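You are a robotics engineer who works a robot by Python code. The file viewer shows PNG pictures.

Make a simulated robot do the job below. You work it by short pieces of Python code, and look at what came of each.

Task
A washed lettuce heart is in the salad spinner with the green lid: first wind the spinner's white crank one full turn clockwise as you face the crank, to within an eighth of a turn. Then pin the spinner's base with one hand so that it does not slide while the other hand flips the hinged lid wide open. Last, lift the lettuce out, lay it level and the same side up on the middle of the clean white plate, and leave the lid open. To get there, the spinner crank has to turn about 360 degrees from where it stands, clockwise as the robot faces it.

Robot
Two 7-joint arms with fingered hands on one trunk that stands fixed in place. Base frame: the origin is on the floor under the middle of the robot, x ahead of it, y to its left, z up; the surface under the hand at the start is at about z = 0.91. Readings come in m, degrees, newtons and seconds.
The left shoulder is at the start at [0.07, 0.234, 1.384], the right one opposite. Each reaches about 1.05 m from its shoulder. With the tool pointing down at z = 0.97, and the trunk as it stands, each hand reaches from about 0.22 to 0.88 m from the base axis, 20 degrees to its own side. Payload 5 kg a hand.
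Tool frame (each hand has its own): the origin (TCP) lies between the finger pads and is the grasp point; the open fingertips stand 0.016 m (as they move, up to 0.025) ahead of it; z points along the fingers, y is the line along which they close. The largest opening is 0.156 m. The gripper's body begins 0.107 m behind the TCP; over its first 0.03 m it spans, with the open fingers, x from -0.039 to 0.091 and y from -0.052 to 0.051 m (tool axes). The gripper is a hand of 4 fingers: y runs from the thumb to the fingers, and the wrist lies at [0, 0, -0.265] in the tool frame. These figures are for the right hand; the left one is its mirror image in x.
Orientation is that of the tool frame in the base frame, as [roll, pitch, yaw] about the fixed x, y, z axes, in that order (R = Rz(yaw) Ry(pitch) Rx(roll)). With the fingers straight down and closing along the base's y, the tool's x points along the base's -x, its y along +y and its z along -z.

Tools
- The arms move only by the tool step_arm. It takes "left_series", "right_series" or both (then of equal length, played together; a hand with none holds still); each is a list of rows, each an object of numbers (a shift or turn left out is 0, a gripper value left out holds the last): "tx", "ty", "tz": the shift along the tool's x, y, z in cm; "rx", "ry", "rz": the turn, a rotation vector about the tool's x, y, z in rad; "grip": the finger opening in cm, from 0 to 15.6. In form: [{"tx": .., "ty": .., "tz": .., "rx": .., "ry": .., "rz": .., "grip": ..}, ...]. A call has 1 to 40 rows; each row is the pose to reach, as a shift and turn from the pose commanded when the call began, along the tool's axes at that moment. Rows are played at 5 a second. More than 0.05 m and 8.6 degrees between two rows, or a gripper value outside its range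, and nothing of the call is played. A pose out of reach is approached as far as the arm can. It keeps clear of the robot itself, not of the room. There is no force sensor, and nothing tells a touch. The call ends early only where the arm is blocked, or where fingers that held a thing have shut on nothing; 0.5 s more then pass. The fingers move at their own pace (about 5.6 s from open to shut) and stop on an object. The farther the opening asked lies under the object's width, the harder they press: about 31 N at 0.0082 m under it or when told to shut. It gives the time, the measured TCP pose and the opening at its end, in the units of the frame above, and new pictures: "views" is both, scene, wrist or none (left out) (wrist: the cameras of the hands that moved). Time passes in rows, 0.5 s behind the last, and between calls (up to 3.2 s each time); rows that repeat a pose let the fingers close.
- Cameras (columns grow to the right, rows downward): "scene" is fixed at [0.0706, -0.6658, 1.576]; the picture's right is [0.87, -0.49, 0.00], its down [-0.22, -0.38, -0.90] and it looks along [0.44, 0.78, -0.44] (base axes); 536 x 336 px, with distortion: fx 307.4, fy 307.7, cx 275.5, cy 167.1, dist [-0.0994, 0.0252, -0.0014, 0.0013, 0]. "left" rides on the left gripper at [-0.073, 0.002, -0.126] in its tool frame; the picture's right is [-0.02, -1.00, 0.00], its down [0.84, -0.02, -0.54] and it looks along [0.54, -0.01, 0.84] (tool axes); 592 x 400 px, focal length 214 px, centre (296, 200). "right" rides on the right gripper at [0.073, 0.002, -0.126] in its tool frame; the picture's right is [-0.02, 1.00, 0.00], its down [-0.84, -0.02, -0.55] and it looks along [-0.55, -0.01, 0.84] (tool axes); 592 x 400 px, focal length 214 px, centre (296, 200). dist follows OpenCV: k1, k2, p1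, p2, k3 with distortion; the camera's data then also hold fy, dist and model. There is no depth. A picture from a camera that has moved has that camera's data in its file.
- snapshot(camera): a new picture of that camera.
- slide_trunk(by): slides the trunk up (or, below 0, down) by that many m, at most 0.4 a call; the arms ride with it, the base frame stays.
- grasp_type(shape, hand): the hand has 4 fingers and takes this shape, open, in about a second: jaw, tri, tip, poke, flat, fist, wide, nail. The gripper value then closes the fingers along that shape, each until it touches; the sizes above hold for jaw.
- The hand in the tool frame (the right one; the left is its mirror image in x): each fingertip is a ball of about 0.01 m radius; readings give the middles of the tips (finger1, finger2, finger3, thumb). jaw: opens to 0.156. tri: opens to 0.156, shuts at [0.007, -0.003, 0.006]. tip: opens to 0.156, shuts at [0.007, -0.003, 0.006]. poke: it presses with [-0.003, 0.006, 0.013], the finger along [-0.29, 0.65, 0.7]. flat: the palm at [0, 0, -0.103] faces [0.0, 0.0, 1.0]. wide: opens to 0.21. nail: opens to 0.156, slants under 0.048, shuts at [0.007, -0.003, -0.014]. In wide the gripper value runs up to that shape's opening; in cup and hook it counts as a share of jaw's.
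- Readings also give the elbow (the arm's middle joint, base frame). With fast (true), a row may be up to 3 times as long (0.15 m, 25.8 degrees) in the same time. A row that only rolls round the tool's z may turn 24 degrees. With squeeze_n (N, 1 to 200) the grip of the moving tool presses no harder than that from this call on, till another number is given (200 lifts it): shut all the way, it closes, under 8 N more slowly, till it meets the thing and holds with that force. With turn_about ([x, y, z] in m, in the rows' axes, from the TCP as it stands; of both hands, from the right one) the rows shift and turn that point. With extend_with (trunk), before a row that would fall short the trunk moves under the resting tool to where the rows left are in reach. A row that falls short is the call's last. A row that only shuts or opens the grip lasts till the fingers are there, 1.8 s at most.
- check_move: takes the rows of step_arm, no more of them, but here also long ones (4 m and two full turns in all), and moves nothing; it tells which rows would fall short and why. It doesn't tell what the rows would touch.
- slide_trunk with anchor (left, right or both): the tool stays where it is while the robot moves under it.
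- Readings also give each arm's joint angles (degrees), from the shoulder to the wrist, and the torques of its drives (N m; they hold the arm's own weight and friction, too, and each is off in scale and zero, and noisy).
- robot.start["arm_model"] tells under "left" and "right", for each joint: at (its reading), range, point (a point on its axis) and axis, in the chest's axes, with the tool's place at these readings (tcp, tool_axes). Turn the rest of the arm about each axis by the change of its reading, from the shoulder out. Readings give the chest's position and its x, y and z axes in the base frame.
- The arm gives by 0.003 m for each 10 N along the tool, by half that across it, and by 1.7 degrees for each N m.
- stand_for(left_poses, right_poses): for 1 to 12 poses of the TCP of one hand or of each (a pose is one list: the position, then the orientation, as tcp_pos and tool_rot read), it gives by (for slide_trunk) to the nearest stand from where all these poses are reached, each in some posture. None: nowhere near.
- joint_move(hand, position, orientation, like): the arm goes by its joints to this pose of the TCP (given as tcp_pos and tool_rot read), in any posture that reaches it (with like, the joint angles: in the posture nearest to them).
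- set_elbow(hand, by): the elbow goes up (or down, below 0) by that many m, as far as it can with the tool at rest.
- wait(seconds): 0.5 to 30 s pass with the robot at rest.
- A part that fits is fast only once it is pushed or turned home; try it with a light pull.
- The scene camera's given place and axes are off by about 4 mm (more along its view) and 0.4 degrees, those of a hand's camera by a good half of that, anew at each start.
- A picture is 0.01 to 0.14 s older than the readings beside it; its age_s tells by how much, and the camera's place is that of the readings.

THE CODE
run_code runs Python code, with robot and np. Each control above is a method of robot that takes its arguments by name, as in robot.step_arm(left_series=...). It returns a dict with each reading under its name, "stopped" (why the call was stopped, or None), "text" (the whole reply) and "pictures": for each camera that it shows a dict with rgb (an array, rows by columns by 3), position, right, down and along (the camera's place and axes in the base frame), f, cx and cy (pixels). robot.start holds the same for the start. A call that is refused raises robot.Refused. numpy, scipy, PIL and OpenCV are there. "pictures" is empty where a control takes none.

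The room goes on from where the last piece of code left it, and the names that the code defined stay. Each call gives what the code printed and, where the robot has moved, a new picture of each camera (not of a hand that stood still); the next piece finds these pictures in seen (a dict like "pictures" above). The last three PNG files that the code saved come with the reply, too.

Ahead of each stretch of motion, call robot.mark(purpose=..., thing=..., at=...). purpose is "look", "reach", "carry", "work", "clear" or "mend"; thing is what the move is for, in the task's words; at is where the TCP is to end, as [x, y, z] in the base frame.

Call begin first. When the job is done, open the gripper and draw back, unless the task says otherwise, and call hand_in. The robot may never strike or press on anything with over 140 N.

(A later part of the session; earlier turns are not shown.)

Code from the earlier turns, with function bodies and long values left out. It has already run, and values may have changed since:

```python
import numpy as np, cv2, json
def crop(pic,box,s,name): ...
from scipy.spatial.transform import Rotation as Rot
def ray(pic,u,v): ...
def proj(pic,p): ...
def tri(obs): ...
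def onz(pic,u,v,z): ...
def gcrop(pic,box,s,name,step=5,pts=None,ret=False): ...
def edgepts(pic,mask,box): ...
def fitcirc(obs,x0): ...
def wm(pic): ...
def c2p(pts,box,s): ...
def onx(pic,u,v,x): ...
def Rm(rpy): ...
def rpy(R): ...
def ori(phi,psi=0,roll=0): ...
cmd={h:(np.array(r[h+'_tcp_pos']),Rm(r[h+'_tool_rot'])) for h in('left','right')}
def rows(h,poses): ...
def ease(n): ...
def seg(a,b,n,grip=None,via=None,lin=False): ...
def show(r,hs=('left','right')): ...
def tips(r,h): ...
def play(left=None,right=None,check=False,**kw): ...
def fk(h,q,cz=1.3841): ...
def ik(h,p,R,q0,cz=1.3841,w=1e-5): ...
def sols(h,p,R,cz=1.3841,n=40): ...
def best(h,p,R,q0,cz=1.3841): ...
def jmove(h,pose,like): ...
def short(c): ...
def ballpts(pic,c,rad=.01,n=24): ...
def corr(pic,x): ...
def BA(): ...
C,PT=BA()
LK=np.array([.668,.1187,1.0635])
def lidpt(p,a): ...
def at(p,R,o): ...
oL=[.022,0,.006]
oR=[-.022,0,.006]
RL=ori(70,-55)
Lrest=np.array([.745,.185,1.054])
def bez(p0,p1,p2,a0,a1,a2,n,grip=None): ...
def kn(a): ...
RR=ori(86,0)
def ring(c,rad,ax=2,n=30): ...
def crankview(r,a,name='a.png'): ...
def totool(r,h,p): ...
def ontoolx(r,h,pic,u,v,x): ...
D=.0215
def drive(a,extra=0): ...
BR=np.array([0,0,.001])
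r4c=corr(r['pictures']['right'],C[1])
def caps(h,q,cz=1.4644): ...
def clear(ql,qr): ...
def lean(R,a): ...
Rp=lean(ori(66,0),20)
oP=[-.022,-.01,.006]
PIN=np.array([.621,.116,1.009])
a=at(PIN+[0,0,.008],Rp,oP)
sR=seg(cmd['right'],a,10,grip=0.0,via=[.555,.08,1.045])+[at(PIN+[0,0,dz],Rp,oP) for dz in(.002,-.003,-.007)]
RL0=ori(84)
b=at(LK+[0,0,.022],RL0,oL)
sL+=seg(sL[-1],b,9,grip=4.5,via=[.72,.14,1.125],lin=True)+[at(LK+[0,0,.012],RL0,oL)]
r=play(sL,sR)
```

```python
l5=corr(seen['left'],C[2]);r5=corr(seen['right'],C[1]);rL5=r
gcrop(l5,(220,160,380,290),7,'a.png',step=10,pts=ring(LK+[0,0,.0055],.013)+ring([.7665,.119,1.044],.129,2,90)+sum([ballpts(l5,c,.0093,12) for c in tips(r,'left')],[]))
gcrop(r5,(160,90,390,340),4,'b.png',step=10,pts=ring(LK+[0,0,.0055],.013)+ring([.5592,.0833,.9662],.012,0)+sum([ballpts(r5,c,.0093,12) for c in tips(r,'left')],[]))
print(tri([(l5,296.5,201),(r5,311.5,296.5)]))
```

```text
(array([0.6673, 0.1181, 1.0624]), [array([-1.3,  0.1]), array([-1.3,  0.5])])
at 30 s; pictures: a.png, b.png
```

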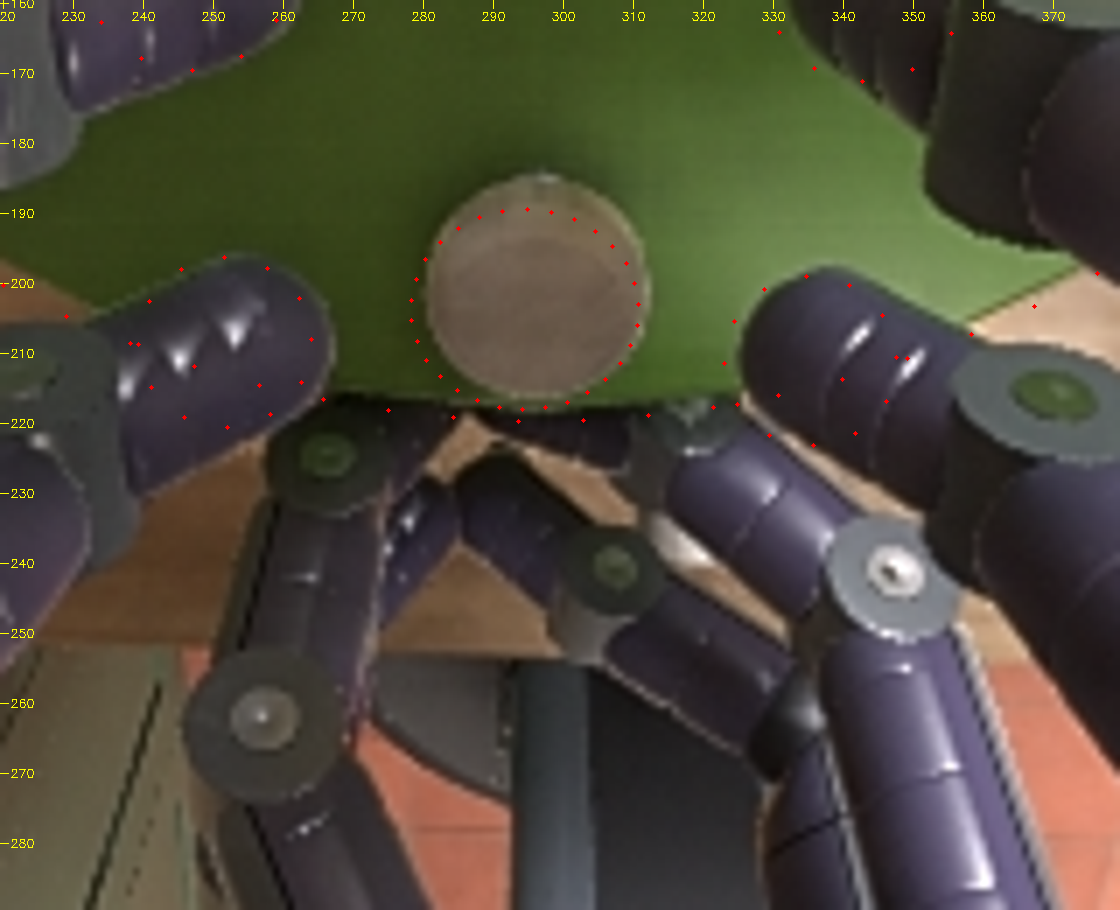

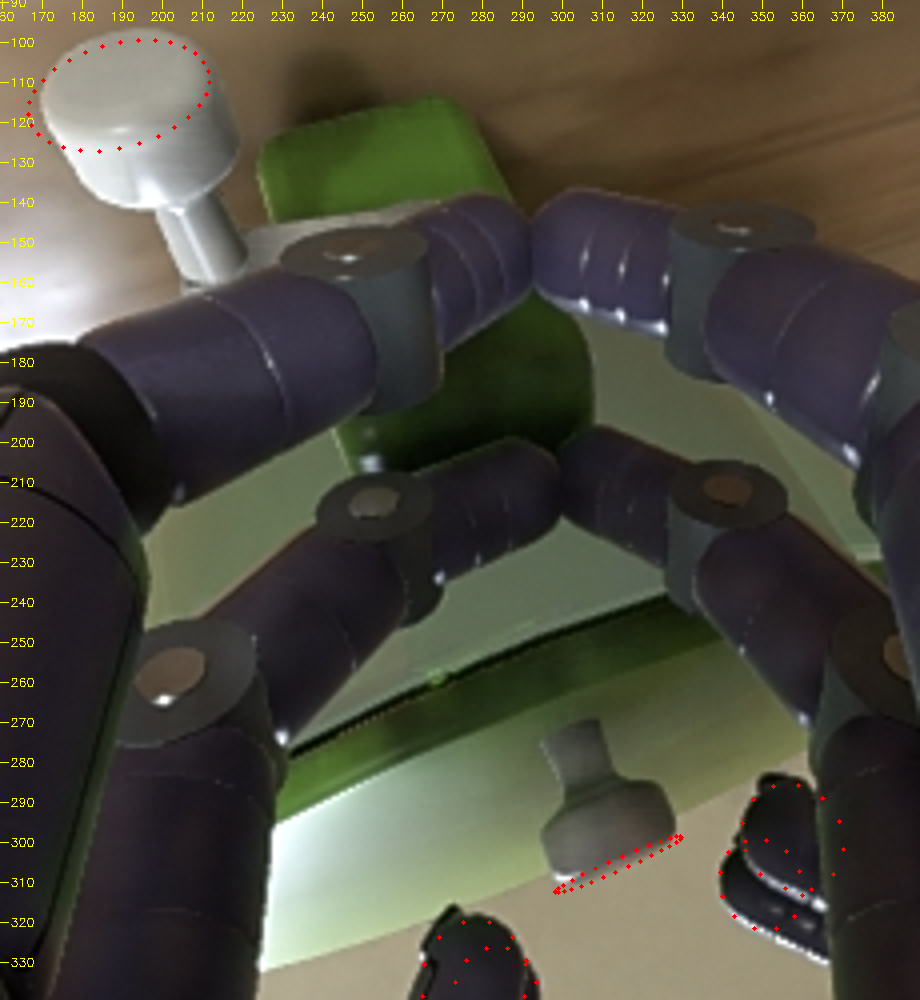

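```python
LK=np.array([.6685,.118,1.0605]);HG=np.array([.902,.118,1.039])
BL=np.array([.0007,0,-.0005])
g=at(LK+BL,RL0,oL)
robot.mark(purpose='reach',thing="hinged lid's knob",at=[float(x) for x in g[0]])
sL=seg(cmd['left'],g,3,grip=3.4)+[(*g,0.0)]
r=play(sL,squeeze_n=22,views='wrist')
def lidview(r,a,name='a.png'):
    p=corr(r['pictures']['left'],C[2]);print(tips(r,'left'),lidpt(LK,a))
    gcrop(p,(200,130,400,290),6,name,step=10,pts=[lidpt(x,a) for x in ring([.6685,.118,1.0685],.013)+ring([.767,.1185,1.044],.129,2,90)]+sum([ballpts(p,c,.0093,12) for c in tips(r,'left')],[]))
lidview(r,0)
```

```text
t 33.3 stopped None chest z 1.4632
left [0.6898, 0.1174, 1.0683] [180.0, 6.0, 179.9] w 0.0023 err mm [-0.7 -0.6  0. ]
  tips [[-0.0221, 0.009, 0.0062], [0.0216, 0.0225, 0.0064], [0.0226, -0.02, 0.0065], [-0.0217, -0.0057, 0.0074]]
  q [48.2, 26.9, -43.1, 78.6, -134.8, 97.2, -59.4] tau [28.45, 0.95, 9.62, 8.84, 1.3, -0.05, 0.06] elbow [0.3251, 0.3739, 1.2672]
right [0.6019, 0.1273, 1.0046] [158.0, 23.2, 171.0] w 0.0005 err mm [3.4 0.7 2.4]
  tips [[0.0226, 0.0075, 0.0061], [-0.0221, 0.01, 0.0057], [-0.0222, -0.0051, 0.0014], [0.0218, -0.0078, 0.0064]]
  q [37.2, 20.4, -57.6, 94.5, -148.5, 68.7, 151.2] tau [16.09, -3.02, 4.37, 6.78, 1.56, 0.22, 0.06] elbow [0.2914, -0.3294, 1.205]
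[[0.7124 0.1264 1.0644]
 [0.669  0.1399 1.0597]
 [0.668  0.0974 1.0595]
 [0.7121 0.1117 1.0632]] [0.6685 0.118  1.0605]
at 33 s; pictures: scene, left, a.png
```

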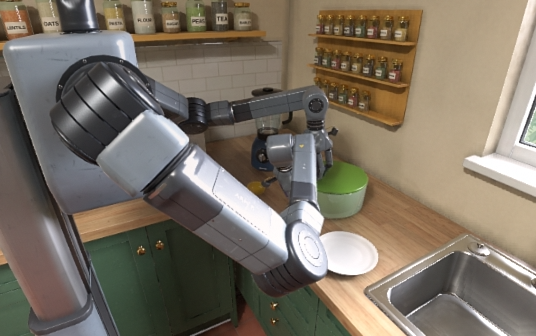

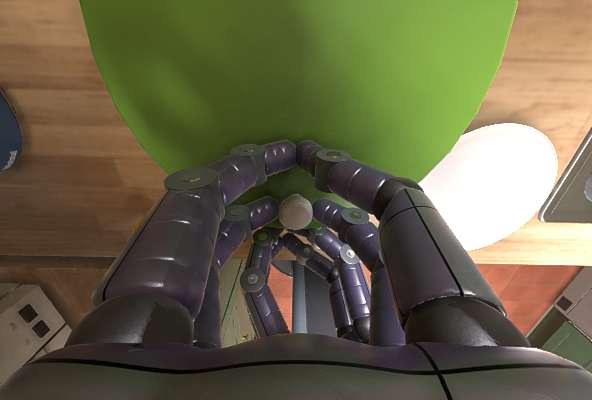

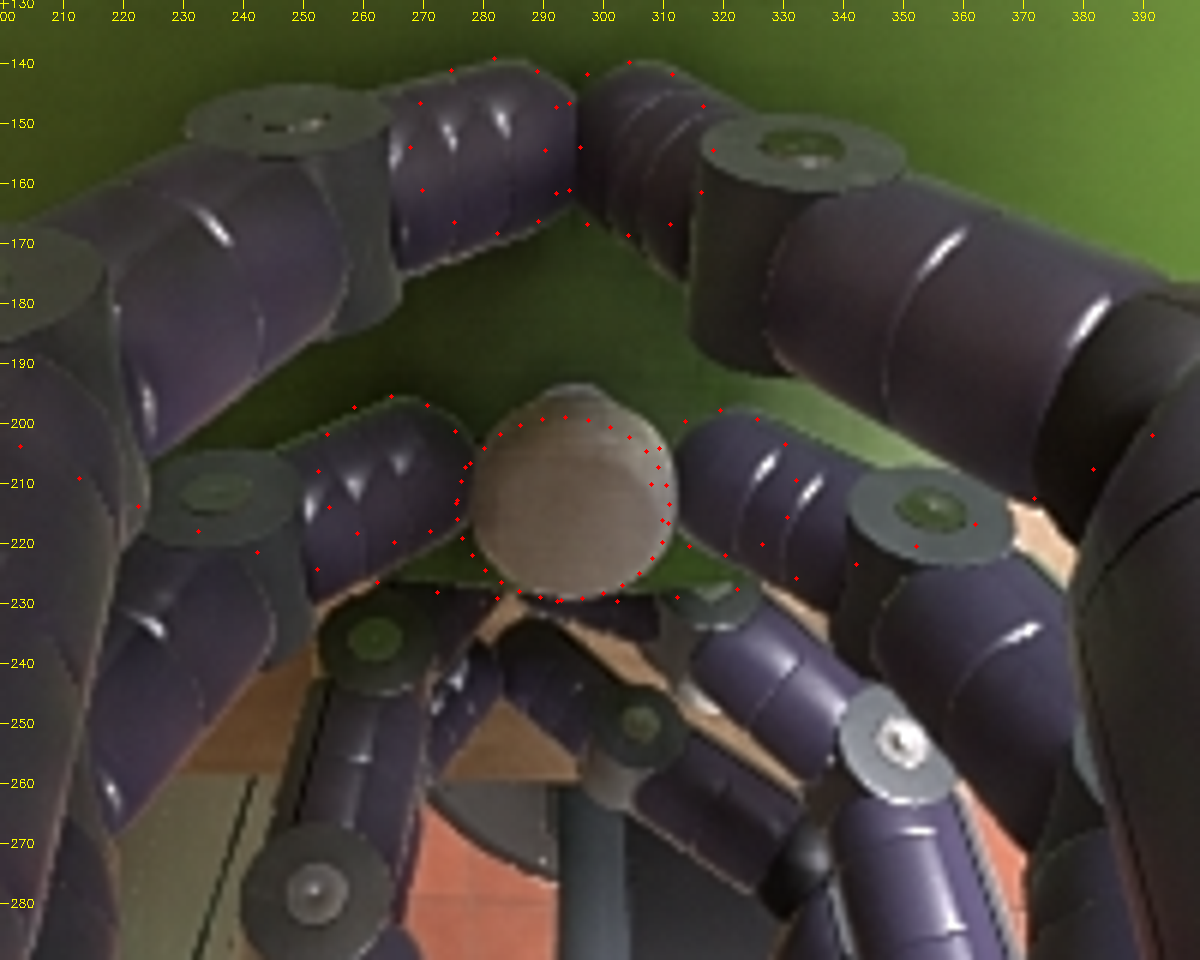

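```python
def lp(a,d=(0,0,0)):
    phi=float(np.interp(a,[0,30,60,80],[84,84,76,69]))
    return at(lidpt(LK+d,a)+BL,ori(phi),oL)
print(short(robot.check_move(left_series=rows('left',[lp(a) for a in range(5,81,5)]))))
robot.mark(purpose='work',thing="hinged lid",at=[float(x) for x in lp(78)[0]])
r=play([lp(a) for a in 25*ease(8)],views='both')
lidview(r,25)
rr=corr(robot.snapshot(camera='right')['pictures']['right'],C[1]);gcrop(rr,(150,80,450,400),3,'b.png',step=20)
```

```text
every row is in reach
t 35.5 stopped None chest z 1.4628
left [0.7193, 0.1172, 1.1651] [180.0, 5.9, 179.9] w 0.0001 err mm [-2.1 -0.8  0.2]
  tips [[-0.022, 0.006, 0.0052], [0.0217, 0.0075, 0.0047], [0.0224, -0.0065, 0.005], [-0.0214, -0.0071, 0.0049]]
  q [59.5, 25.5, -44.4, 73.8, -130.0, 103.2, -60.2] tau [30.67, 0.83, 9.64, 7.84, 1.2, -0.15, 0.09] elbow [0.3633, 0.3646, 1.3172]
right [0.6019, 0.1273, 1.0046] [158.0, 23.2, 171.0] w 0.001 err mm [3.4 0.7 2.4]
  tips [[0.0226, 0.0075, 0.0061], [-0.0221, 0.01, 0.0057], [-0.0224, -0.004, 0.0019], [0.0218, -0.0078, 0.0064]]
  q [37.3, 20.4, -57.5, 94.5, -148.5, 68.7, 151.2] tau [15.99, -3.09, 4.64, 7.27, 1.65, 0.14, 0.07] elbow [0.2914, -0.3294, 1.205]
[[0.7417 0.1232 1.1622]
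 [0.6982 0.1247 1.1582]
 [0.6975 0.1107 1.1578]
 [0.7411 0.1101 1.1624]] [0.6995 0.118  1.1572]
at 36 s; pictures: scene, left, a.png, b.png
```

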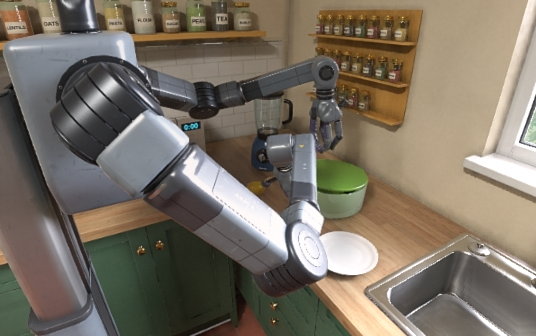

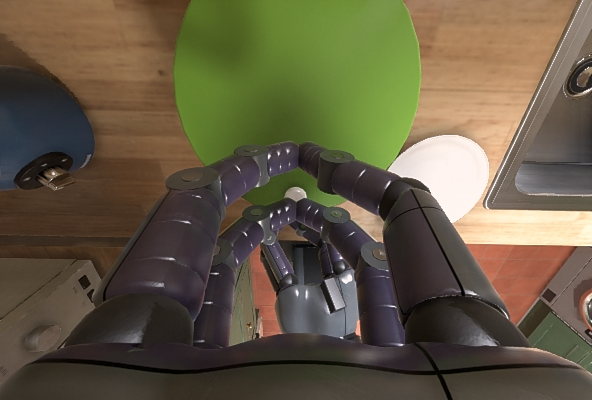

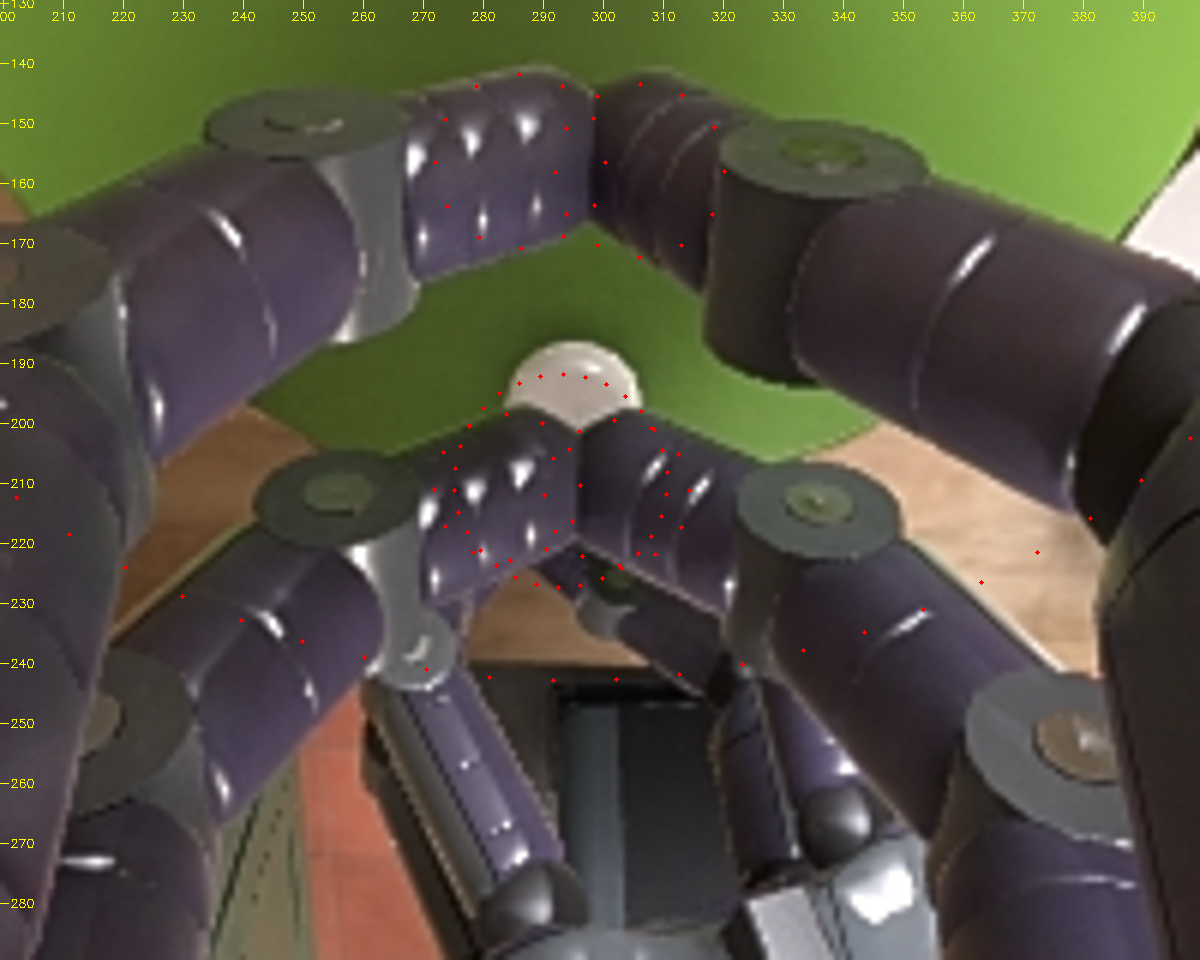

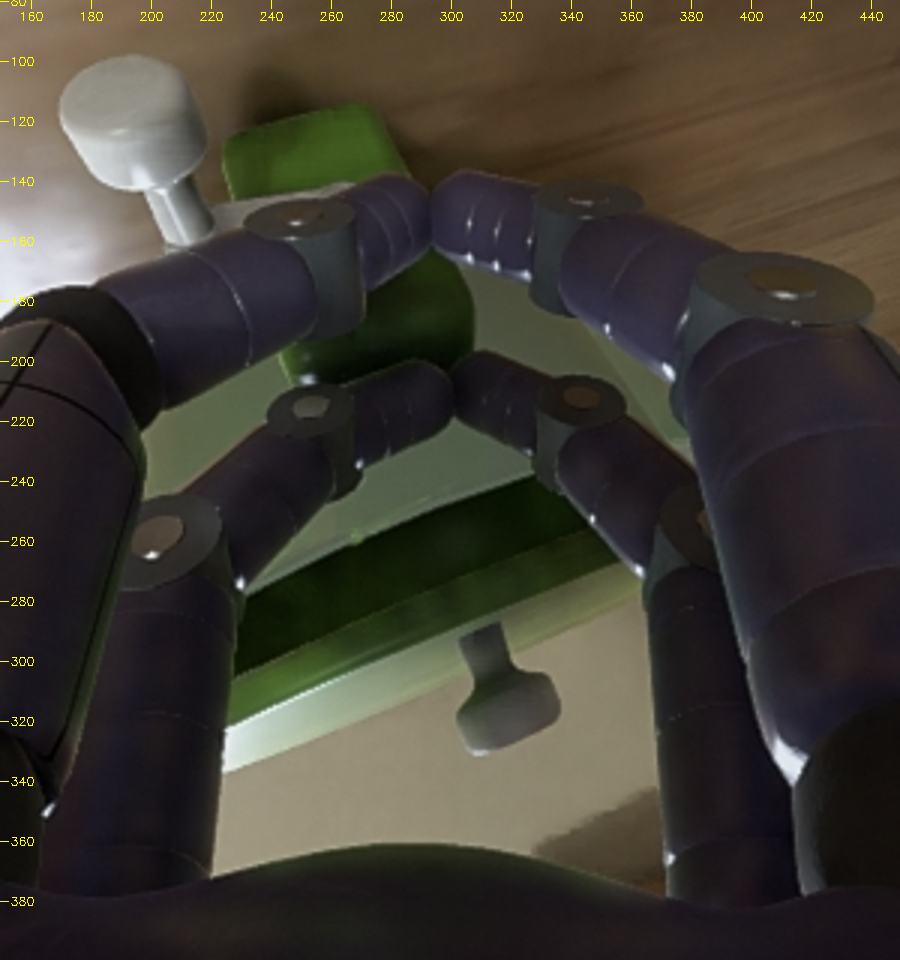

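```python
rr=corr(robot.snapshot(camera='right')['pictures']['right'],C[1]);l6=corr(r['pictures']['left'],C[2])
print(onx(rr,318.5,316.8,.669),onx(r5,311.5,296.5,.668))
k1=onx(rr,318.5,316.8,.669);k0=onx(r5,311.5,296.5,.668);A0=np.degrees((k1[2]-k0[2])/.233);print(A0)
CC=np.array([.767,.1185,1.039])
gcrop(rr,(200,200,400,360),6,'a.png',step=10,pts=[lidpt(x,A0) for x in ring(CC-[0,0,.005],.13,2,90)+ring(CC+[0,0,.005],.13,2,90)]+ring(CC-[0,0,.006],.13,2,90))
gcrop(l6,(160,0,440,240),4,'b.png',step=10,pts=[lidpt(x,A0) for x in ring(CC+[0,0,.005],.13,2,60)+ring([.6685,.118,1.0685],.013,2,12)])
# finger model (shut): tip, distal joint, second joint, knuckle
def fingerpts(x,h=.008):
    o=[]
    for s in(1,-1):
        ch=np.array([[x,s*h,.006,.0097],[x,s*(h+.02),-.016,.0115],[x,s*(h*.7+.041),-.05,.013],[x,s*.04,-.105,.015]])
        for a,b in zip(ch,ch[1:]):o+=[a+(b-a)*t for t in np.linspace(0,1,8)]
    return np.array(o)
def d_lid(pose,fp,a):
    w=pose[0]+fp[:,:3]@pose[1].T;q=Rot.from_euler('y',-a,degrees=True).apply(w-HG)+HG-CC
    dr=np.hypot(q[:,0],q[:,1])-.13;dz=abs(q[:,2])-.005
    return (np.hypot(np.maximum(dr,0),np.maximum(dz,0))+np.minimum(np.maximum(dr,dz),0)-fp[:,3]).min()
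def d_bowl(pose,fp):
    w=pose[0]+fp[:,:3]@pose[1].T;dr=abs(np.hypot(w[:,0]-CC[0],w[:,1]-CC[1])-.1275)-.0025;dz=w[:,2]-1.033
    return (np.hypot(np.maximum(dr,0),np.maximum(dz,0))-fp[:,3]).min()
LO,UP=fingerpts(.022),fingerpts(-.022)
```

```text
[0.669  0.1183 1.0774] [0.668  0.1192 1.0623]
3.7225857591795184
at 36 s; pictures: a.png, b.png
```

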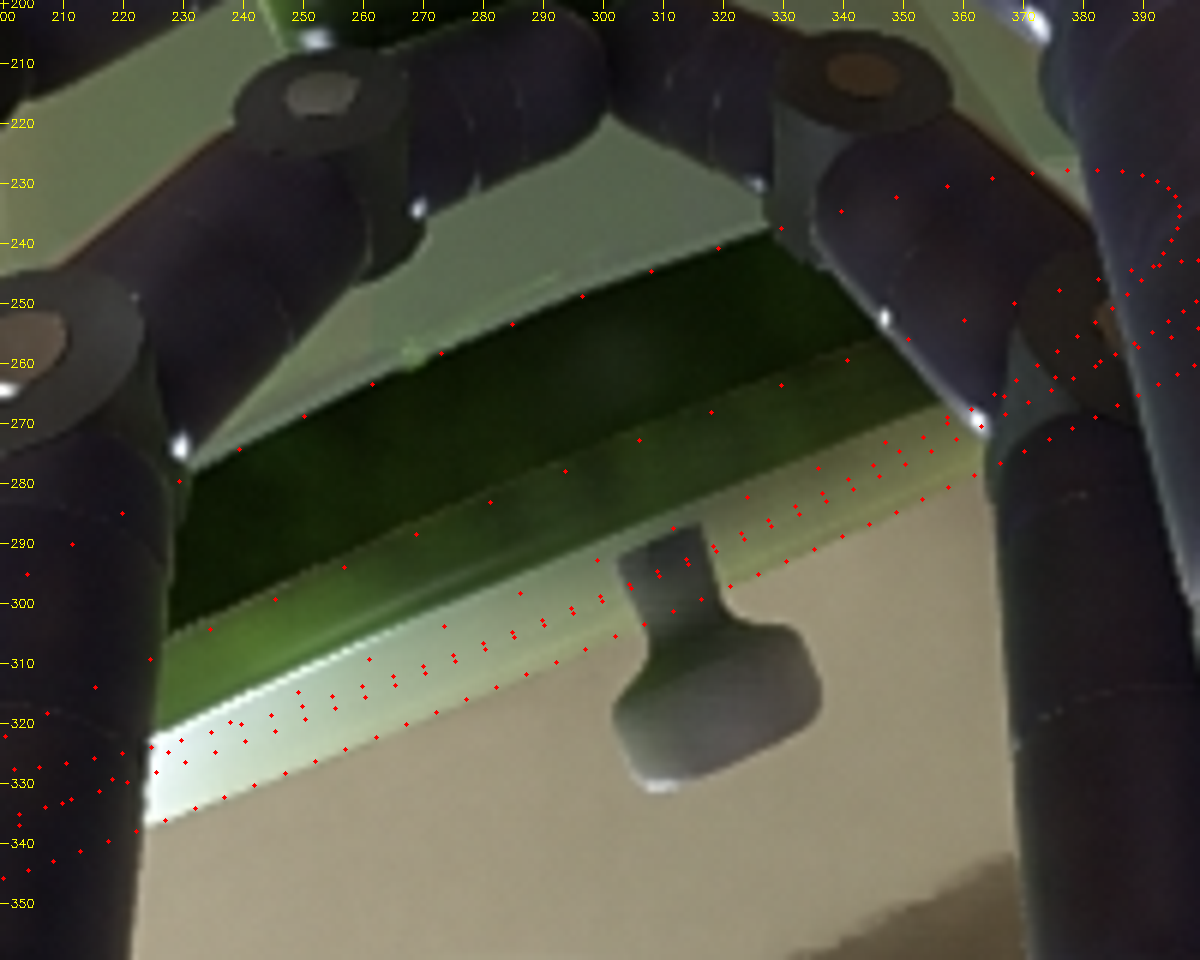

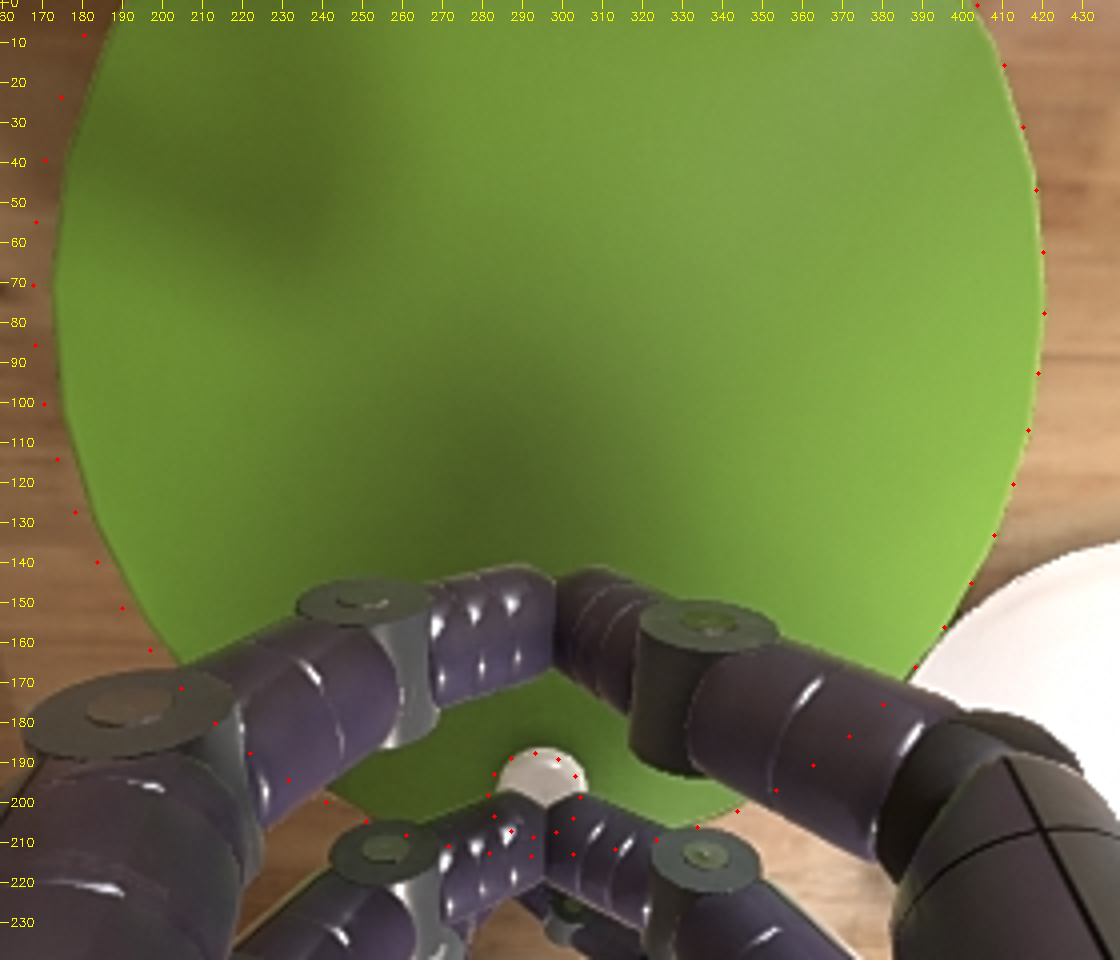

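```python
CC=np.array([.767,.118,1.039])
def edge(az,rho,z): az=np.radians(az);return np.array([CC[0]-rho*np.cos(az),CC[1]+rho*np.sin(az),z])
RE=ori(27,-43)
entry=[at(edge(38,rho,z)+BL,RE,oL) for rho,z in((.146,1.0415),(.137,1.0412),(.133,1.0445),(.128,1.051),(.123,1.062))]
def flip(a):
    az=np.interp(a,[10,30,70],[38,36,8]);rho=np.interp(a,[10,20,70],[.121,.117,.114]);psi=np.interp(a,[10,35,90],[-43,-40,-12]);phi=np.interp(a,[10,90],[27,27])
    return at(lidpt(edge(az,rho,1.024),a)+BL,ori(phi,psi),oL)
a=3.5;q=np.array(r['left_joint angles']);qr=np.array(r['right_joint angles'])
pre=at(edge(38,.158,1.043)+BL,RE,oL)
app=seg(cmd['left'],pre,12,via=[.64,.215,1.15])
for i,p in enumerate(app+entry+[flip(x) for x in range(12,115,7)]):
    if i>=len(app):
        while d_lid(p,LO,a)<0 and a<130:a+=.1
    q,e=ik('left',p[0],p[1],q,1.4628)
    print(i,np.round(p[0],3),'a %.1f lo %.4f up %.4f bowl %.4f arms %.3f'%(a,d_lid(p,LO,a),d_lid(p,UP,a),d_bowl(p,LO),clear(q,qr)),np.round(q),np.round(fk('left',q,1.4628)[2][3],2))
print(short(robot.check_move(left_series=rows('left',app+entry+[flip(x) for x in range(12,115,7)]))))
```

```text
0 [0.713 0.128 1.163] a 3.5 lo 0.0871 up 0.0965 bowl 0.1204 arms 0.094 [  57.   29.  -43.   79. -129.  101.  -61.] [0.35 0.38 1.31]
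1 [0.703 0.14  1.16 ] a 3.5 lo 0.0821 up 0.0943 bowl 0.1121 arms 0.091 [  53.   34.  -42.   86. -128.   97.  -63.] [0.33 0.41 1.3 ]
2 [0.692 0.153 1.156] a 3.5 lo 0.0754 up 0.0910 bowl 0.1026 arms 0.086 [  48.   39.  -40.   92. -126.   92.  -65.] [0.3  0.44 1.29]
3 [0.681 0.167 1.15 ] a 3.5 lo 0.0670 up 0.0862 bowl 0.0928 arms 0.078 [  43.   45.  -37.   99. -124.   85.  -68.] [0.27 0.47 1.29]
4 [0.671 0.179 1.142] a 3.5 lo 0.0571 up 0.0799 bowl 0.0829 arms 0.075 [  36.   51.  -35.  104. -122.   76.  -72.] [0.23 0.5  1.29]
5 [0.662 0.19  1.132] a 3.5 lo 0.0476 up 0.0720 bowl 0.0727 arms 0.074 [  29.   57.  -32.  107. -119.   65.  -78.] [0.19 0.52 1.3 ]
6 [0.655 0.199 1.121] a 3.5 lo 0.0388 up 0.0627 bowl 0.0624 arms 0.075 [  22.   62.  -30.  109. -114.   53.  -85.] [0.16 0.54 1.31]
7 [0.65  0.205 1.109] a 3.5 lo 0.0308 up 0.0523 bowl 0.0520 arms 0.077 [  15.   66.  -28.  108. -108.   41.  -94.] [0.14 0.55 1.32]
8 [0.648 0.209 1.097] a 3.5 lo 0.0246 up 0.0417 bowl 0.0418 arms 0.079 [   9.   67.  -27.  107. -100.   31. -108.] [0.12 0.55 1.32]
9 [0.646 0.211 1.084] a 3.5 lo 0.0210 up 0.0315 bowl 0.0322 arms 0.081 [   2.   64.  -23.  104.  -89.   26. -126.] [0.11 0.54 1.3 ]
10 [0.646 0.212 1.073] a 3.5 lo 0.0192 up 0.0223 bowl 0.0243 arms 0.084 [  -4.   58.  -18.  102.  -81.   26. -143.] [0.09 0.53 1.27]
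11 [0.647 0.212 1.065] a 3.5 lo 0.0180 up 0.0149 bowl 0.0189 arms 0.086 [  -6.   53.  -15.   99.  -76.   28. -154.] [0.08 0.51 1.24]
12 [0.656 0.205 1.063] a 3.5 lo 0.0070 up 0.0118 bowl 0.0073 arms 0.080 [  -4.   52.  -17.   98.  -77.   28. -153.] [0.09 0.51 1.24]
13 [0.663 0.199 1.063] a 3.6 lo 0.0003 up 0.0115 bowl 0.0001 arms 0.075 [  -2.   51.  -19.   97.  -78.   29. -152.] [0.09 0.5  1.24]
14 [0.666 0.197 1.066] a 5.0 lo 0.0001 up 0.0093 bowl 0.0015 arms 0.074 [  -1.   52.  -19.   97.  -79.   29. -151.] [0.1  0.5  1.24]
15 [0.67  0.194 1.073] a 7.4 lo 0.0001 up 0.0065 bowl 0.0078 arms 0.072 [   1.   52.  -20.   97.  -80.   29. -149.] [0.1  0.5  1.24]
16 [0.674 0.191 1.084] a 10.9 lo 0.0003 up 0.0039 bowl 0.0188 arms 0.072 [   2.   53.  -20.   98.  -81.   29. -147.] [0.11 0.51 1.24]
17 [0.678 0.189 1.094] a 14.0 lo 0.0002 up 0.0022 bowl 0.0294 arms 0.072 [   3.   53.  -21.   98.  -82.   29. -144.] [0.11 0.51 1.25]
18 [0.685 0.186 1.121] a 21.3 lo 0.0002 up -0.0010 bowl 0.0574 arms 0.078 [   6.   55.  -22.  100.  -85.   29. -137.] [0.12 0.52 1.26]
19 [0.694 0.184 1.148] a 28.3 lo 0.0003 up -0.0039 bowl 0.0851 arms 0.089 [   9.   57.  -22.  101.  -88.   31. -131.] [0.13 0.52 1.27]
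20 [0.704 0.18  1.174] a 35.2 lo 0.0001 up -0.0053 bowl 0.1133 arms 0.100 [  13.   57.  -23.  102.  -92.   32. -125.] [0.15 0.52 1.27]
21 [0.716 0.171 1.201] a 42.0 lo 0.0003 up -0.0050 bowl 0.1429 arms 0.107 [  17.   57.  -23.  104. -100.   34. -114.] [0.16 0.52 1.28]
22 [0.732 0.163 1.226] a 48.6 lo 0.0003 up -0.0031 bowl 0.1717 arms 0.116 [  22.   54.  -24.  105. -110.   38. -103.] [0.18 0.51 1.27]
23 [0.751 0.153 1.249] a 55.1 lo 0.0000 up -0.0005 bowl 0.1980 arms 0.127 [  27.   51.  -24.  104. -118.   43.  -94.] [0.2  0.5  1.27]
24 [0.774 0.144 1.269] a 61.8 lo 0.0002 up 0.0019 bowl 0.2205 arms 0.138 [  32.   46.  -25.  103. -126.   47.  -88.] [0.23 0.48 1.26]
25 [0.8   0.135 1.285] a 68.8 lo 0.0003 up 0.0041 bowl 0.2345 arms 0.145 [  36.   42.  -26.  100. -133.   51.  -83.] [0.25 0.46 1.26]
26 [0.828 0.132 1.296] a 75.7 lo 0.0002 up 0.0066 bowl 0.2389 arms 0.156 [  41.   38.  -27.   97. -138.   53.  -80.] [0.28 0.44 1.26]
27 [0.858 0.133 1.304] a 82.6 lo 0.0001 up 0.0091 bowl 0.2414 arms 0.167 [  44.   34.  -28.   92. -143.   55.  -77.] [0.3  0.42 1.27]
28 [0.888 0.133 1.308] a 89.5 lo 0.0000 up 0.0116 bowl 0.2434 arms 0.175 [  48.   30.  -29.   87. -148.   55.  -75.] [0.32 0.4  1.28]
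29 [0.918 0.133 1.309] a 96.5 lo 0.0001 up 0.0137 bowl 0.2444 arms 0.188 [  51.   27.  -30.   80. -148.   53.  -77.] [0.34 0.38 1.28]
30 [0.948 0.133 1.306] a 103.5 lo 0.0000 up 0.0153 bowl 0.2448 arms 0.191 [  54.   24.  -30.   72. -147.   50.  -81.] [0.35 0.36 1.3 ]
31 [0.978 0.133 1.299] a 110.5 lo 0.0001 up 0.0172 bowl 0.2451 arms 0.181 [  58.   21.  -31.   63. -146.   47.  -84.] [0.37 0.34 1.31]
every row is in reach
at 36 s; pictures: scene
```

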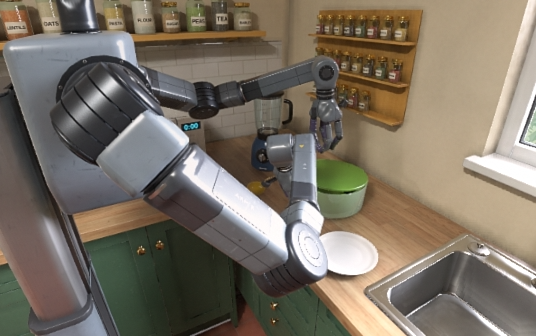

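```python
def orilid(phi,psi,a,f):
    R=ori(phi,psi);n=Rot.from_euler('y',a,degrees=True).apply([0,0,1.]);y=np.cross(n,R[:,2]);y/=np.linalg.norm(y)
    return ori(phi,psi,f*np.degrees(np.arctan2(-y@R[:,0],y@R[:,1])))
RE=ori(29,-33)
entry=[at(edge(35,rho,z)+BL,RE,oL) for rho,z in((.145,1.0415),(.1375,1.0412),(.1335,1.045),(.129,1.0515),(.125,1.062))]
def flip(a):
    az=np.interp(a,[10,25,70],[35,33,7]);rho=np.interp(a,[10,20,50,75],[.123,.121,.119,.112]);psi=np.interp(a,[10,25,75],[-33,-32,-10])
    return at(lidpt(edge(az,rho,1.024),a)+BL,orilid(29,psi,a,np.interp(a,[45,85],[1,0])),oL)
a=3.5;q=np.array(r['left_joint angles'])
pre=at(edge(35,.152,1.042)+BL,RE,oL)
app=seg(cmd['left'],pre,11,via=[.635,.205,1.15])
for i,p in enumerate(app+entry+[flip(x) for x in range(12,115,7)]):
    if i>=len(app):
        while d_lid(p,LO,a)<0 and a<130:a+=.1
    q,e=ik('left',p[0],p[1],q,1.4628)
    print(i,np.round(p[0],3),'a %.1f lo %.4f up %.4f bowl %.4f arms %.3f'%(a,d_lid(p,LO,a),d_lid(p,UP,a),d_bowl(p,LO),clear(q,qr)),np.round(q),np.round(fk('left',q,1.4628)[2][3],2))
print(short(robot.check_move(left_series=rows('left',app+entry+[flip(x) for x in range(12,115,7)]))))
```

```text
0 [0.712 0.128 1.163] a 3.5 lo 0.0867 up 0.0963 bowl 0.1197 arms 0.092 [  57.   29.  -44.   80. -129.  101.  -60.] [0.35 0.39 1.31]
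1 [0.7  0.14 1.16] a 3.5 lo 0.0811 up 0.0937 bowl 0.1105 arms 0.087 [  53.   34.  -42.   87. -128.   97.  -61.] [0.33 0.41 1.3 ]
2 [0.687 0.153 1.154] a 3.5 lo 0.0733 up 0.0897 bowl 0.1001 arms 0.078 [  48.   40.  -40.   95. -127.   91.  -63.] [0.3  0.44 1.29]
3 [0.675 0.166 1.147] a 3.5 lo 0.0635 up 0.0838 bowl 0.0895 arms 0.069 [  42.   46.  -38.  101. -126.   84.  -65.] [0.26 0.47 1.29]
4 [0.664 0.177 1.138] a 3.5 lo 0.0524 up 0.0760 bowl 0.0784 arms 0.062 [  35.   53.  -36.  107. -125.   74.  -67.] [0.22 0.5  1.29]
5 [0.656 0.187 1.126] a 3.5 lo 0.0416 up 0.0664 bowl 0.0667 arms 0.059 [  28.   59.  -34.  111. -124.   62.  -71.] [0.19 0.52 1.3 ]
6 [0.65  0.194 1.113] a 3.5 lo 0.0310 up 0.0553 bowl 0.0547 arms 0.058 [  22.   64.  -33.  112. -122.   49.  -74.] [0.16 0.54 1.32]
7 [0.647 0.199 1.099] a 3.5 lo 0.0218 up 0.0433 bowl 0.0422 arms 0.058 [  17.   68.  -33.  112. -121.   37.  -79.] [0.14 0.55 1.33]
8 [0.646 0.201 1.086] a 3.5 lo 0.0159 up 0.0313 bowl 0.0302 arms 0.058 [  14.   70.  -35.  111. -118.   26.  -85.] [0.13 0.56 1.33]
9 [0.647 0.202 1.073] a 3.5 lo 0.0138 up 0.0202 bowl 0.0200 arms 0.059 [  13.   70.  -38.  108. -112.   17.  -94.] [0.13 0.56 1.34]
10 [0.648 0.202 1.064] a 3.5 lo 0.0130 up 0.0113 bowl 0.0133 arms 0.060 [  13.   70.  -42.  105. -100.    9. -109.] [0.13 0.56 1.33]
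11 [0.653 0.198 1.063] a 3.5 lo 0.0068 up 0.0111 bowl 0.0067 arms 0.057 [  14.   69.  -42.  104. -101.   10. -108.] [0.13 0.55 1.33]
12 [0.66  0.194 1.063] a 3.5 lo 0.0011 up 0.0112 bowl 0.0006 arms 0.053 [  14.   67.  -42.  104. -103.   12. -107.] [0.13 0.55 1.32]
13 [0.663 0.192 1.067] a 4.8 lo 0.0003 up 0.0099 bowl 0.0022 arms 0.051 [  15.   67.  -41.  104. -104.   12. -106.] [0.13 0.55 1.32]
14 [0.667 0.189 1.073] a 7.0 lo 0.0001 up 0.0078 bowl 0.0083 arms 0.050 [  15.   67.  -41.  104. -105.   14. -105.] [0.14 0.55 1.32]
15 [0.67  0.187 1.084] a 10.1 lo 0.0003 up 0.0062 bowl 0.0188 arms 0.050 [  16.   66.  -40.  105. -107.   15. -103.] [0.14 0.55 1.32]
16 [0.675 0.187 1.095] a 12.9 lo 0.0002 up 0.0081 bowl 0.0295 arms 0.054 [  16.   66.  -38.  105. -107.   17.  -96.] [0.14 0.55 1.31]
17 [0.681 0.186 1.123] a 19.7 lo 0.0002 up 0.0102 bowl 0.0578 arms 0.064 [  17.   66.  -35.  107. -109.   21.  -88.] [0.14 0.55 1.32]
18 [0.69  0.184 1.15 ] a 26.4 lo 0.0000 up 0.0123 bowl 0.0861 arms 0.076 [  18.   66.  -33.  108. -112.   25.  -81.] [0.15 0.55 1.32]
19 [0.7   0.178 1.179] a 33.1 lo 0.0001 up 0.0128 bowl 0.1156 arms 0.082 [  19.   63.  -29.  111. -121.   31.  -70.] [0.15 0.54 1.31]
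20 [0.713 0.171 1.205] a 40.0 lo 0.0002 up 0.0124 bowl 0.1439 arms 0.090 [  22.   60.  -27.  112. -127.   38.  -62.] [0.17 0.53 1.3 ]
21 [0.73  0.163 1.23 ] a 47.0 lo 0.0000 up 0.0116 bowl 0.1711 arms 0.102 [  27.   56.  -27.  112. -132.   44.  -58.] [0.19 0.52 1.29]
22 [0.751 0.154 1.252] a 54.2 lo 0.0004 up 0.0096 bowl 0.1973 arms 0.113 [  32.   51.  -29.  110. -137.   50.  -57.] [0.22 0.5  1.28]
23 [0.775 0.145 1.27 ] a 61.3 lo 0.0004 up 0.0080 bowl 0.2203 arms 0.122 [  37.   47.  -31.  107. -141.   55.  -57.] [0.25 0.48 1.28]
24 [0.802 0.135 1.285] a 68.3 lo 0.0002 up 0.0070 bowl 0.2349 arms 0.129 [  42.   42.  -33.  103. -145.   58.  -58.] [0.27 0.46 1.28]
25 [0.83  0.132 1.295] a 75.3 lo 0.0000 up 0.0059 bowl 0.2373 arms 0.138 [  46.   38.  -35.   98. -149.   60.  -59.] [0.3  0.44 1.28]
26 [0.859 0.131 1.302] a 82.4 lo 0.0001 up 0.0069 bowl 0.2397 arms 0.156 [  50.   35.  -36.   92. -148.   59.  -64.] [0.31 0.42 1.29]
27 [0.889 0.131 1.307] a 89.5 lo 0.0004 up 0.0091 bowl 0.2417 arms 0.173 [  53.   33.  -37.   86. -147.   57.  -68.] [0.33 0.41 1.3 ]
28 [0.919 0.131 1.307] a 96.5 lo 0.0003 up 0.0114 bowl 0.2426 arms 0.187 [  56.   29.  -37.   78. -147.   54.  -71.] [0.35 0.39 1.31]
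29 [0.949 0.131 1.304] a 103.5 lo 0.0003 up 0.0131 bowl 0.2431 arms 0.201 [  59.   26.  -37.   70. -146.   52.  -74.] [0.36 0.37 1.32]
30 [0.978 0.131 1.297] a 110.5 lo 0.0003 up 0.0149 bowl 0.2435 arms 0.190 [  62.   22.  -37.   62. -146.   48.  -78.] [0.38 0.35 1.33]
every row is in reach
at 36 s; pictures: scene
```

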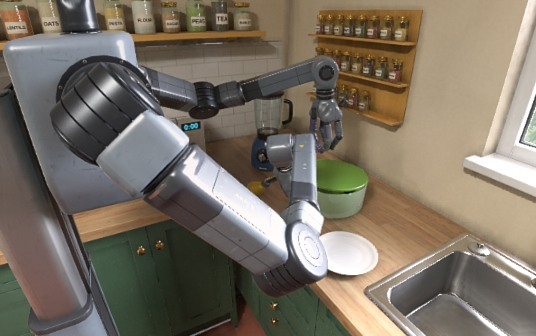

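```python
ALL=np.r_[LO,UP];PR=(np.array(r['right_tcp_pos']),Rm(r['right_tool_rot']))
def d_f(p):
    a=p[0]+ALL[:,:3]@p[1].T;b=PR[0]+ALL[:,:3]@PR[1].T
    return (np.linalg.norm(a[:,None]-b[None],axis=2)-ALL[:,3][:,None]-ALL[:,3][None]).min()
AZ=44;RE=ori(29,-41)
entry=[at(edge(AZ,rho,z)+BL,RE,oL) for rho,z in((.144,1.041),(.1378,1.0408),(.1335,1.045),(.129,1.0515),(.125,1.061))]
def flip(a):
    az=np.interp(a,[10,22,70],[AZ,40,7]);rho=np.interp(a,[10,20,50,75],[.123,.120,.118,.112]);psi=np.interp(a,[10,22,75],[-41,-38,-10])
    return at(lidpt(edge(az,rho,1.024),a)+BL,orilid(29,psi,a,np.interp(a,[5,20,45,85],[0,1,1,0])),oL)
a=3.5;q=np.array(r['left_joint angles'])
pre=at(edge(AZ,.150,1.042)+BL,RE,oL)
app=seg(cmd['left'],pre,12,via=[.645,.225,1.15])
for i,p in enumerate(app+entry+[flip(x) for x in range(12,115,7)]):
    if i>=len(app):
        while d_lid(p,LO,a)<0 and a<130:a+=.1
    q,e=ik('left',p[0],p[1],q,1.4628)
    print(i,np.round(p[0],3),'a %.1f lo %.4f up %.4f bowl %.4f arms %.3f fing %.3f'%(a,d_lid(p,LO,a),d_lid(p,UP,a),d_bowl(p,LO),clear(q,qr),d_f(p)))
print(short(robot.check_move(left_series=rows('left',app+entry+[flip(x) for x in range(12,115,7)]))))
```

```text
0 [0.714 0.129 1.163] a 3.5 lo 0.0871 up 0.0965 bowl 0.1206 arms 0.095 fing 0.096
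1 [0.704 0.142 1.16 ] a 3.5 lo 0.0823 up 0.0943 bowl 0.1123 arms 0.094 fing 0.085
2 [0.694 0.157 1.156] a 3.5 lo 0.0757 up 0.0910 bowl 0.1028 arms 0.089 fing 0.074
3 [0.684 0.171 1.15 ] a 3.5 lo 0.0673 up 0.0862 bowl 0.0930 arms 0.083 fing 0.062
4 [0.676 0.185 1.142] a 3.5 lo 0.0574 up 0.0798 bowl 0.0830 arms 0.081 fing 0.052
5 [0.669 0.197 1.132] a 3.5 lo 0.0477 up 0.0719 bowl 0.0726 arms 0.081 fing 0.045
6 [0.664 0.206 1.121] a 3.5 lo 0.0377 up 0.0625 bowl 0.0618 arms 0.082 fing 0.042
7 [0.661 0.212 1.109] a 3.5 lo 0.0282 up 0.0520 bowl 0.0506 arms 0.083 fing 0.039
8 [0.66  0.217 1.096] a 3.5 lo 0.0199 up 0.0410 bowl 0.0389 arms 0.085 fing 0.037
9 [0.661 0.219 1.083] a 3.5 lo 0.0145 up 0.0302 bowl 0.0278 arms 0.086 fing 0.036
10 [0.662 0.219 1.072] a 3.5 lo 0.0120 up 0.0201 bowl 0.0181 arms 0.089 fing 0.038
11 [0.664 0.219 1.064] a 3.5 lo 0.0108 up 0.0121 bowl 0.0114 arms 0.091 fing 0.037
12 [0.668 0.214 1.063] a 3.5 lo 0.0057 up 0.0113 bowl 0.0055 arms 0.087 fing 0.034
13 [0.673 0.21  1.062] a 3.5 lo 0.0010 up 0.0114 bowl 0.0005 arms 0.084 fing 0.032
14 [0.676 0.207 1.067] a 5.0 lo 0.0001 up 0.0100 bowl 0.0021 arms 0.082 fing 0.030
15 [0.679 0.204 1.073] a 7.4 lo 0.0001 up 0.0075 bowl 0.0083 arms 0.081 fing 0.027
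16 [0.682 0.201 1.083] a 10.5 lo 0.0003 up 0.0054 bowl 0.0178 arms 0.080 fing 0.027
17 [0.686 0.2   1.093] a 13.1 lo 0.0001 up 0.0065 bowl 0.0274 arms 0.081 fing 0.029
18 [0.691 0.197 1.12 ] a 19.8 lo 0.0002 up 0.0096 bowl 0.0544 arms 0.085 fing 0.043
19 [0.697 0.192 1.147] a 26.5 lo 0.0000 up 0.0118 bowl 0.0829 arms 0.090 fing 0.057
20 [0.705 0.185 1.176] a 33.2 lo 0.0002 up 0.0124 bowl 0.1122 arms 0.094 fing 0.076
21 [0.717 0.177 1.203] a 40.0 lo 0.0002 up 0.0123 bowl 0.1405 arms 0.100 fing 0.102
22 [0.733 0.168 1.228] a 47.0 lo 0.0000 up 0.0114 bowl 0.1680 arms 0.109 fing 0.130
23 [0.752 0.157 1.251] a 54.2 lo 0.0003 up 0.0091 bowl 0.1948 arms 0.119 fing 0.157
24 [0.776 0.147 1.269] a 61.3 lo 0.0004 up 0.0075 bowl 0.2186 arms 0.126 fing 0.182
25 [0.802 0.136 1.284] a 68.3 lo 0.0001 up 0.0068 bowl 0.2344 arms 0.130 fing 0.205
26 [0.83  0.132 1.295] a 75.3 lo 0.0000 up 0.0059 bowl 0.2373 arms 0.138 fing 0.228
27 [0.859 0.131 1.302] a 82.4 lo 0.0001 up 0.0069 bowl 0.2397 arms 0.156 fing 0.250
28 [0.889 0.131 1.307] a 89.5 lo 0.0004 up 0.0091 bowl 0.2417 arms 0.173 fing 0.271
29 [0.919 0.131 1.307] a 96.5 lo 0.0003 up 0.0114 bowl 0.2426 arms 0.187 fing 0.293
30 [0.949 0.131 1.304] a 103.5 lo 0.0003 up 0.0131 bowl 0.2431 arms 0.187 fing 0.313
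31 [0.978 0.131 1.297] a 110.5 lo 0.0003 up 0.0149 bowl 0.2435 arms 0.178 fing 0.332
every row is in reach
at 36 s; pictures: scene
```

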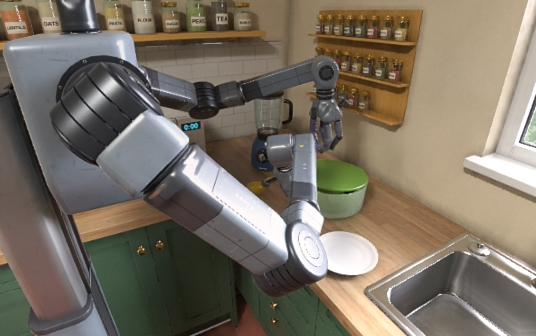

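```python
app=seg(cmd['left'],entry[0],13,via=[.638,.232,1.15])
print([round(d_lid(p,LO,3.5),4) for p in app])
sR=seg(cmd['right'],at(PIN+[-.001,0,-.011],Rp,oP),13)
robot.mark(purpose='mend',thing="hinged lid",at=[float(x) for x in entry[1][0]])
r=play(app,sR,squeeze_n=200,views='wrist')
t=tips(r,'left');print(t,np.hypot(*(t[:,:2]-CC[:2]).T))
def edgeview(r,a,name='a.png'):
    p=corr(r['pictures']['left'],C[2])
    gcrop(p,(170,100,430,290),5,name,step=10,pts=[lidpt(x,a) for x in ring(CC+[0,0,.005],.129,2,120)]+ring(CC-[0,0,.006],.129,2,120)+sum([ballpts(p,c,.0093,12) for c in tips(r,'left')],[]))
edgeview(r,3.5)
```

```text
[np.float64(0.0874), np.float64(0.083), np.float64(0.0772), np.float64(0.0698), np.float64(0.0611), np.float64(0.0525), np.float64(0.0436), np.float64(0.0345), np.float64(0.0255), np.float64(0.0171), np.float64(0.0112), np.float64(0.0072), np.float64(0.0057)]
t 38.8 stopped None chest z 1.4632
left [0.6668, 0.2158, 1.063] [179.7, 60.8, 138.5] w 0.0126 err mm [-1.4  1.3  0.3]
  tips [[-0.022, 0.0094, 0.0051], [0.0223, 0.0114, 0.0047], [0.0223, -0.0088, 0.0035], [-0.0221, -0.0125, 0.0047]]
  q [0.9, 56.2, -22.3, 97.0, -78.0, 26.1, -147.7] tau [15.97, 13.09, 11.08, 8.92, 1.46, -0.77, 0.1] elbow [0.1036, 0.5178, 1.258]
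right [0.6012, 0.1281, 1.0049] [157.6, 23.7, 170.9] w 0.0012 err mm [3.7 1.5 6.7]
  tips [[0.0226, 0.0075, 0.0061], [-0.0222, 0.0115, 0.0062], [-0.0224, -0.004, 0.0019], [0.0218, -0.0078, 0.0064]]
  q [36.9, 20.5, -57.6, 94.6, -149.0, 68.1, 151.3] tau [11.9, -1.55, 2.0, 4.97, 1.86, 1.01, 0.14] elbow [0.2869, -0.3312, 1.2044]
[[0.6844 0.2128 1.0797]
 [0.6693 0.2289 1.0413]
 [0.6552 0.2144 1.0418]
 [0.6697 0.1966 1.08  ]] [0.1258 0.1478 0.1476 0.125 ]
at 39 s; pictures: scene, left, a.png
```

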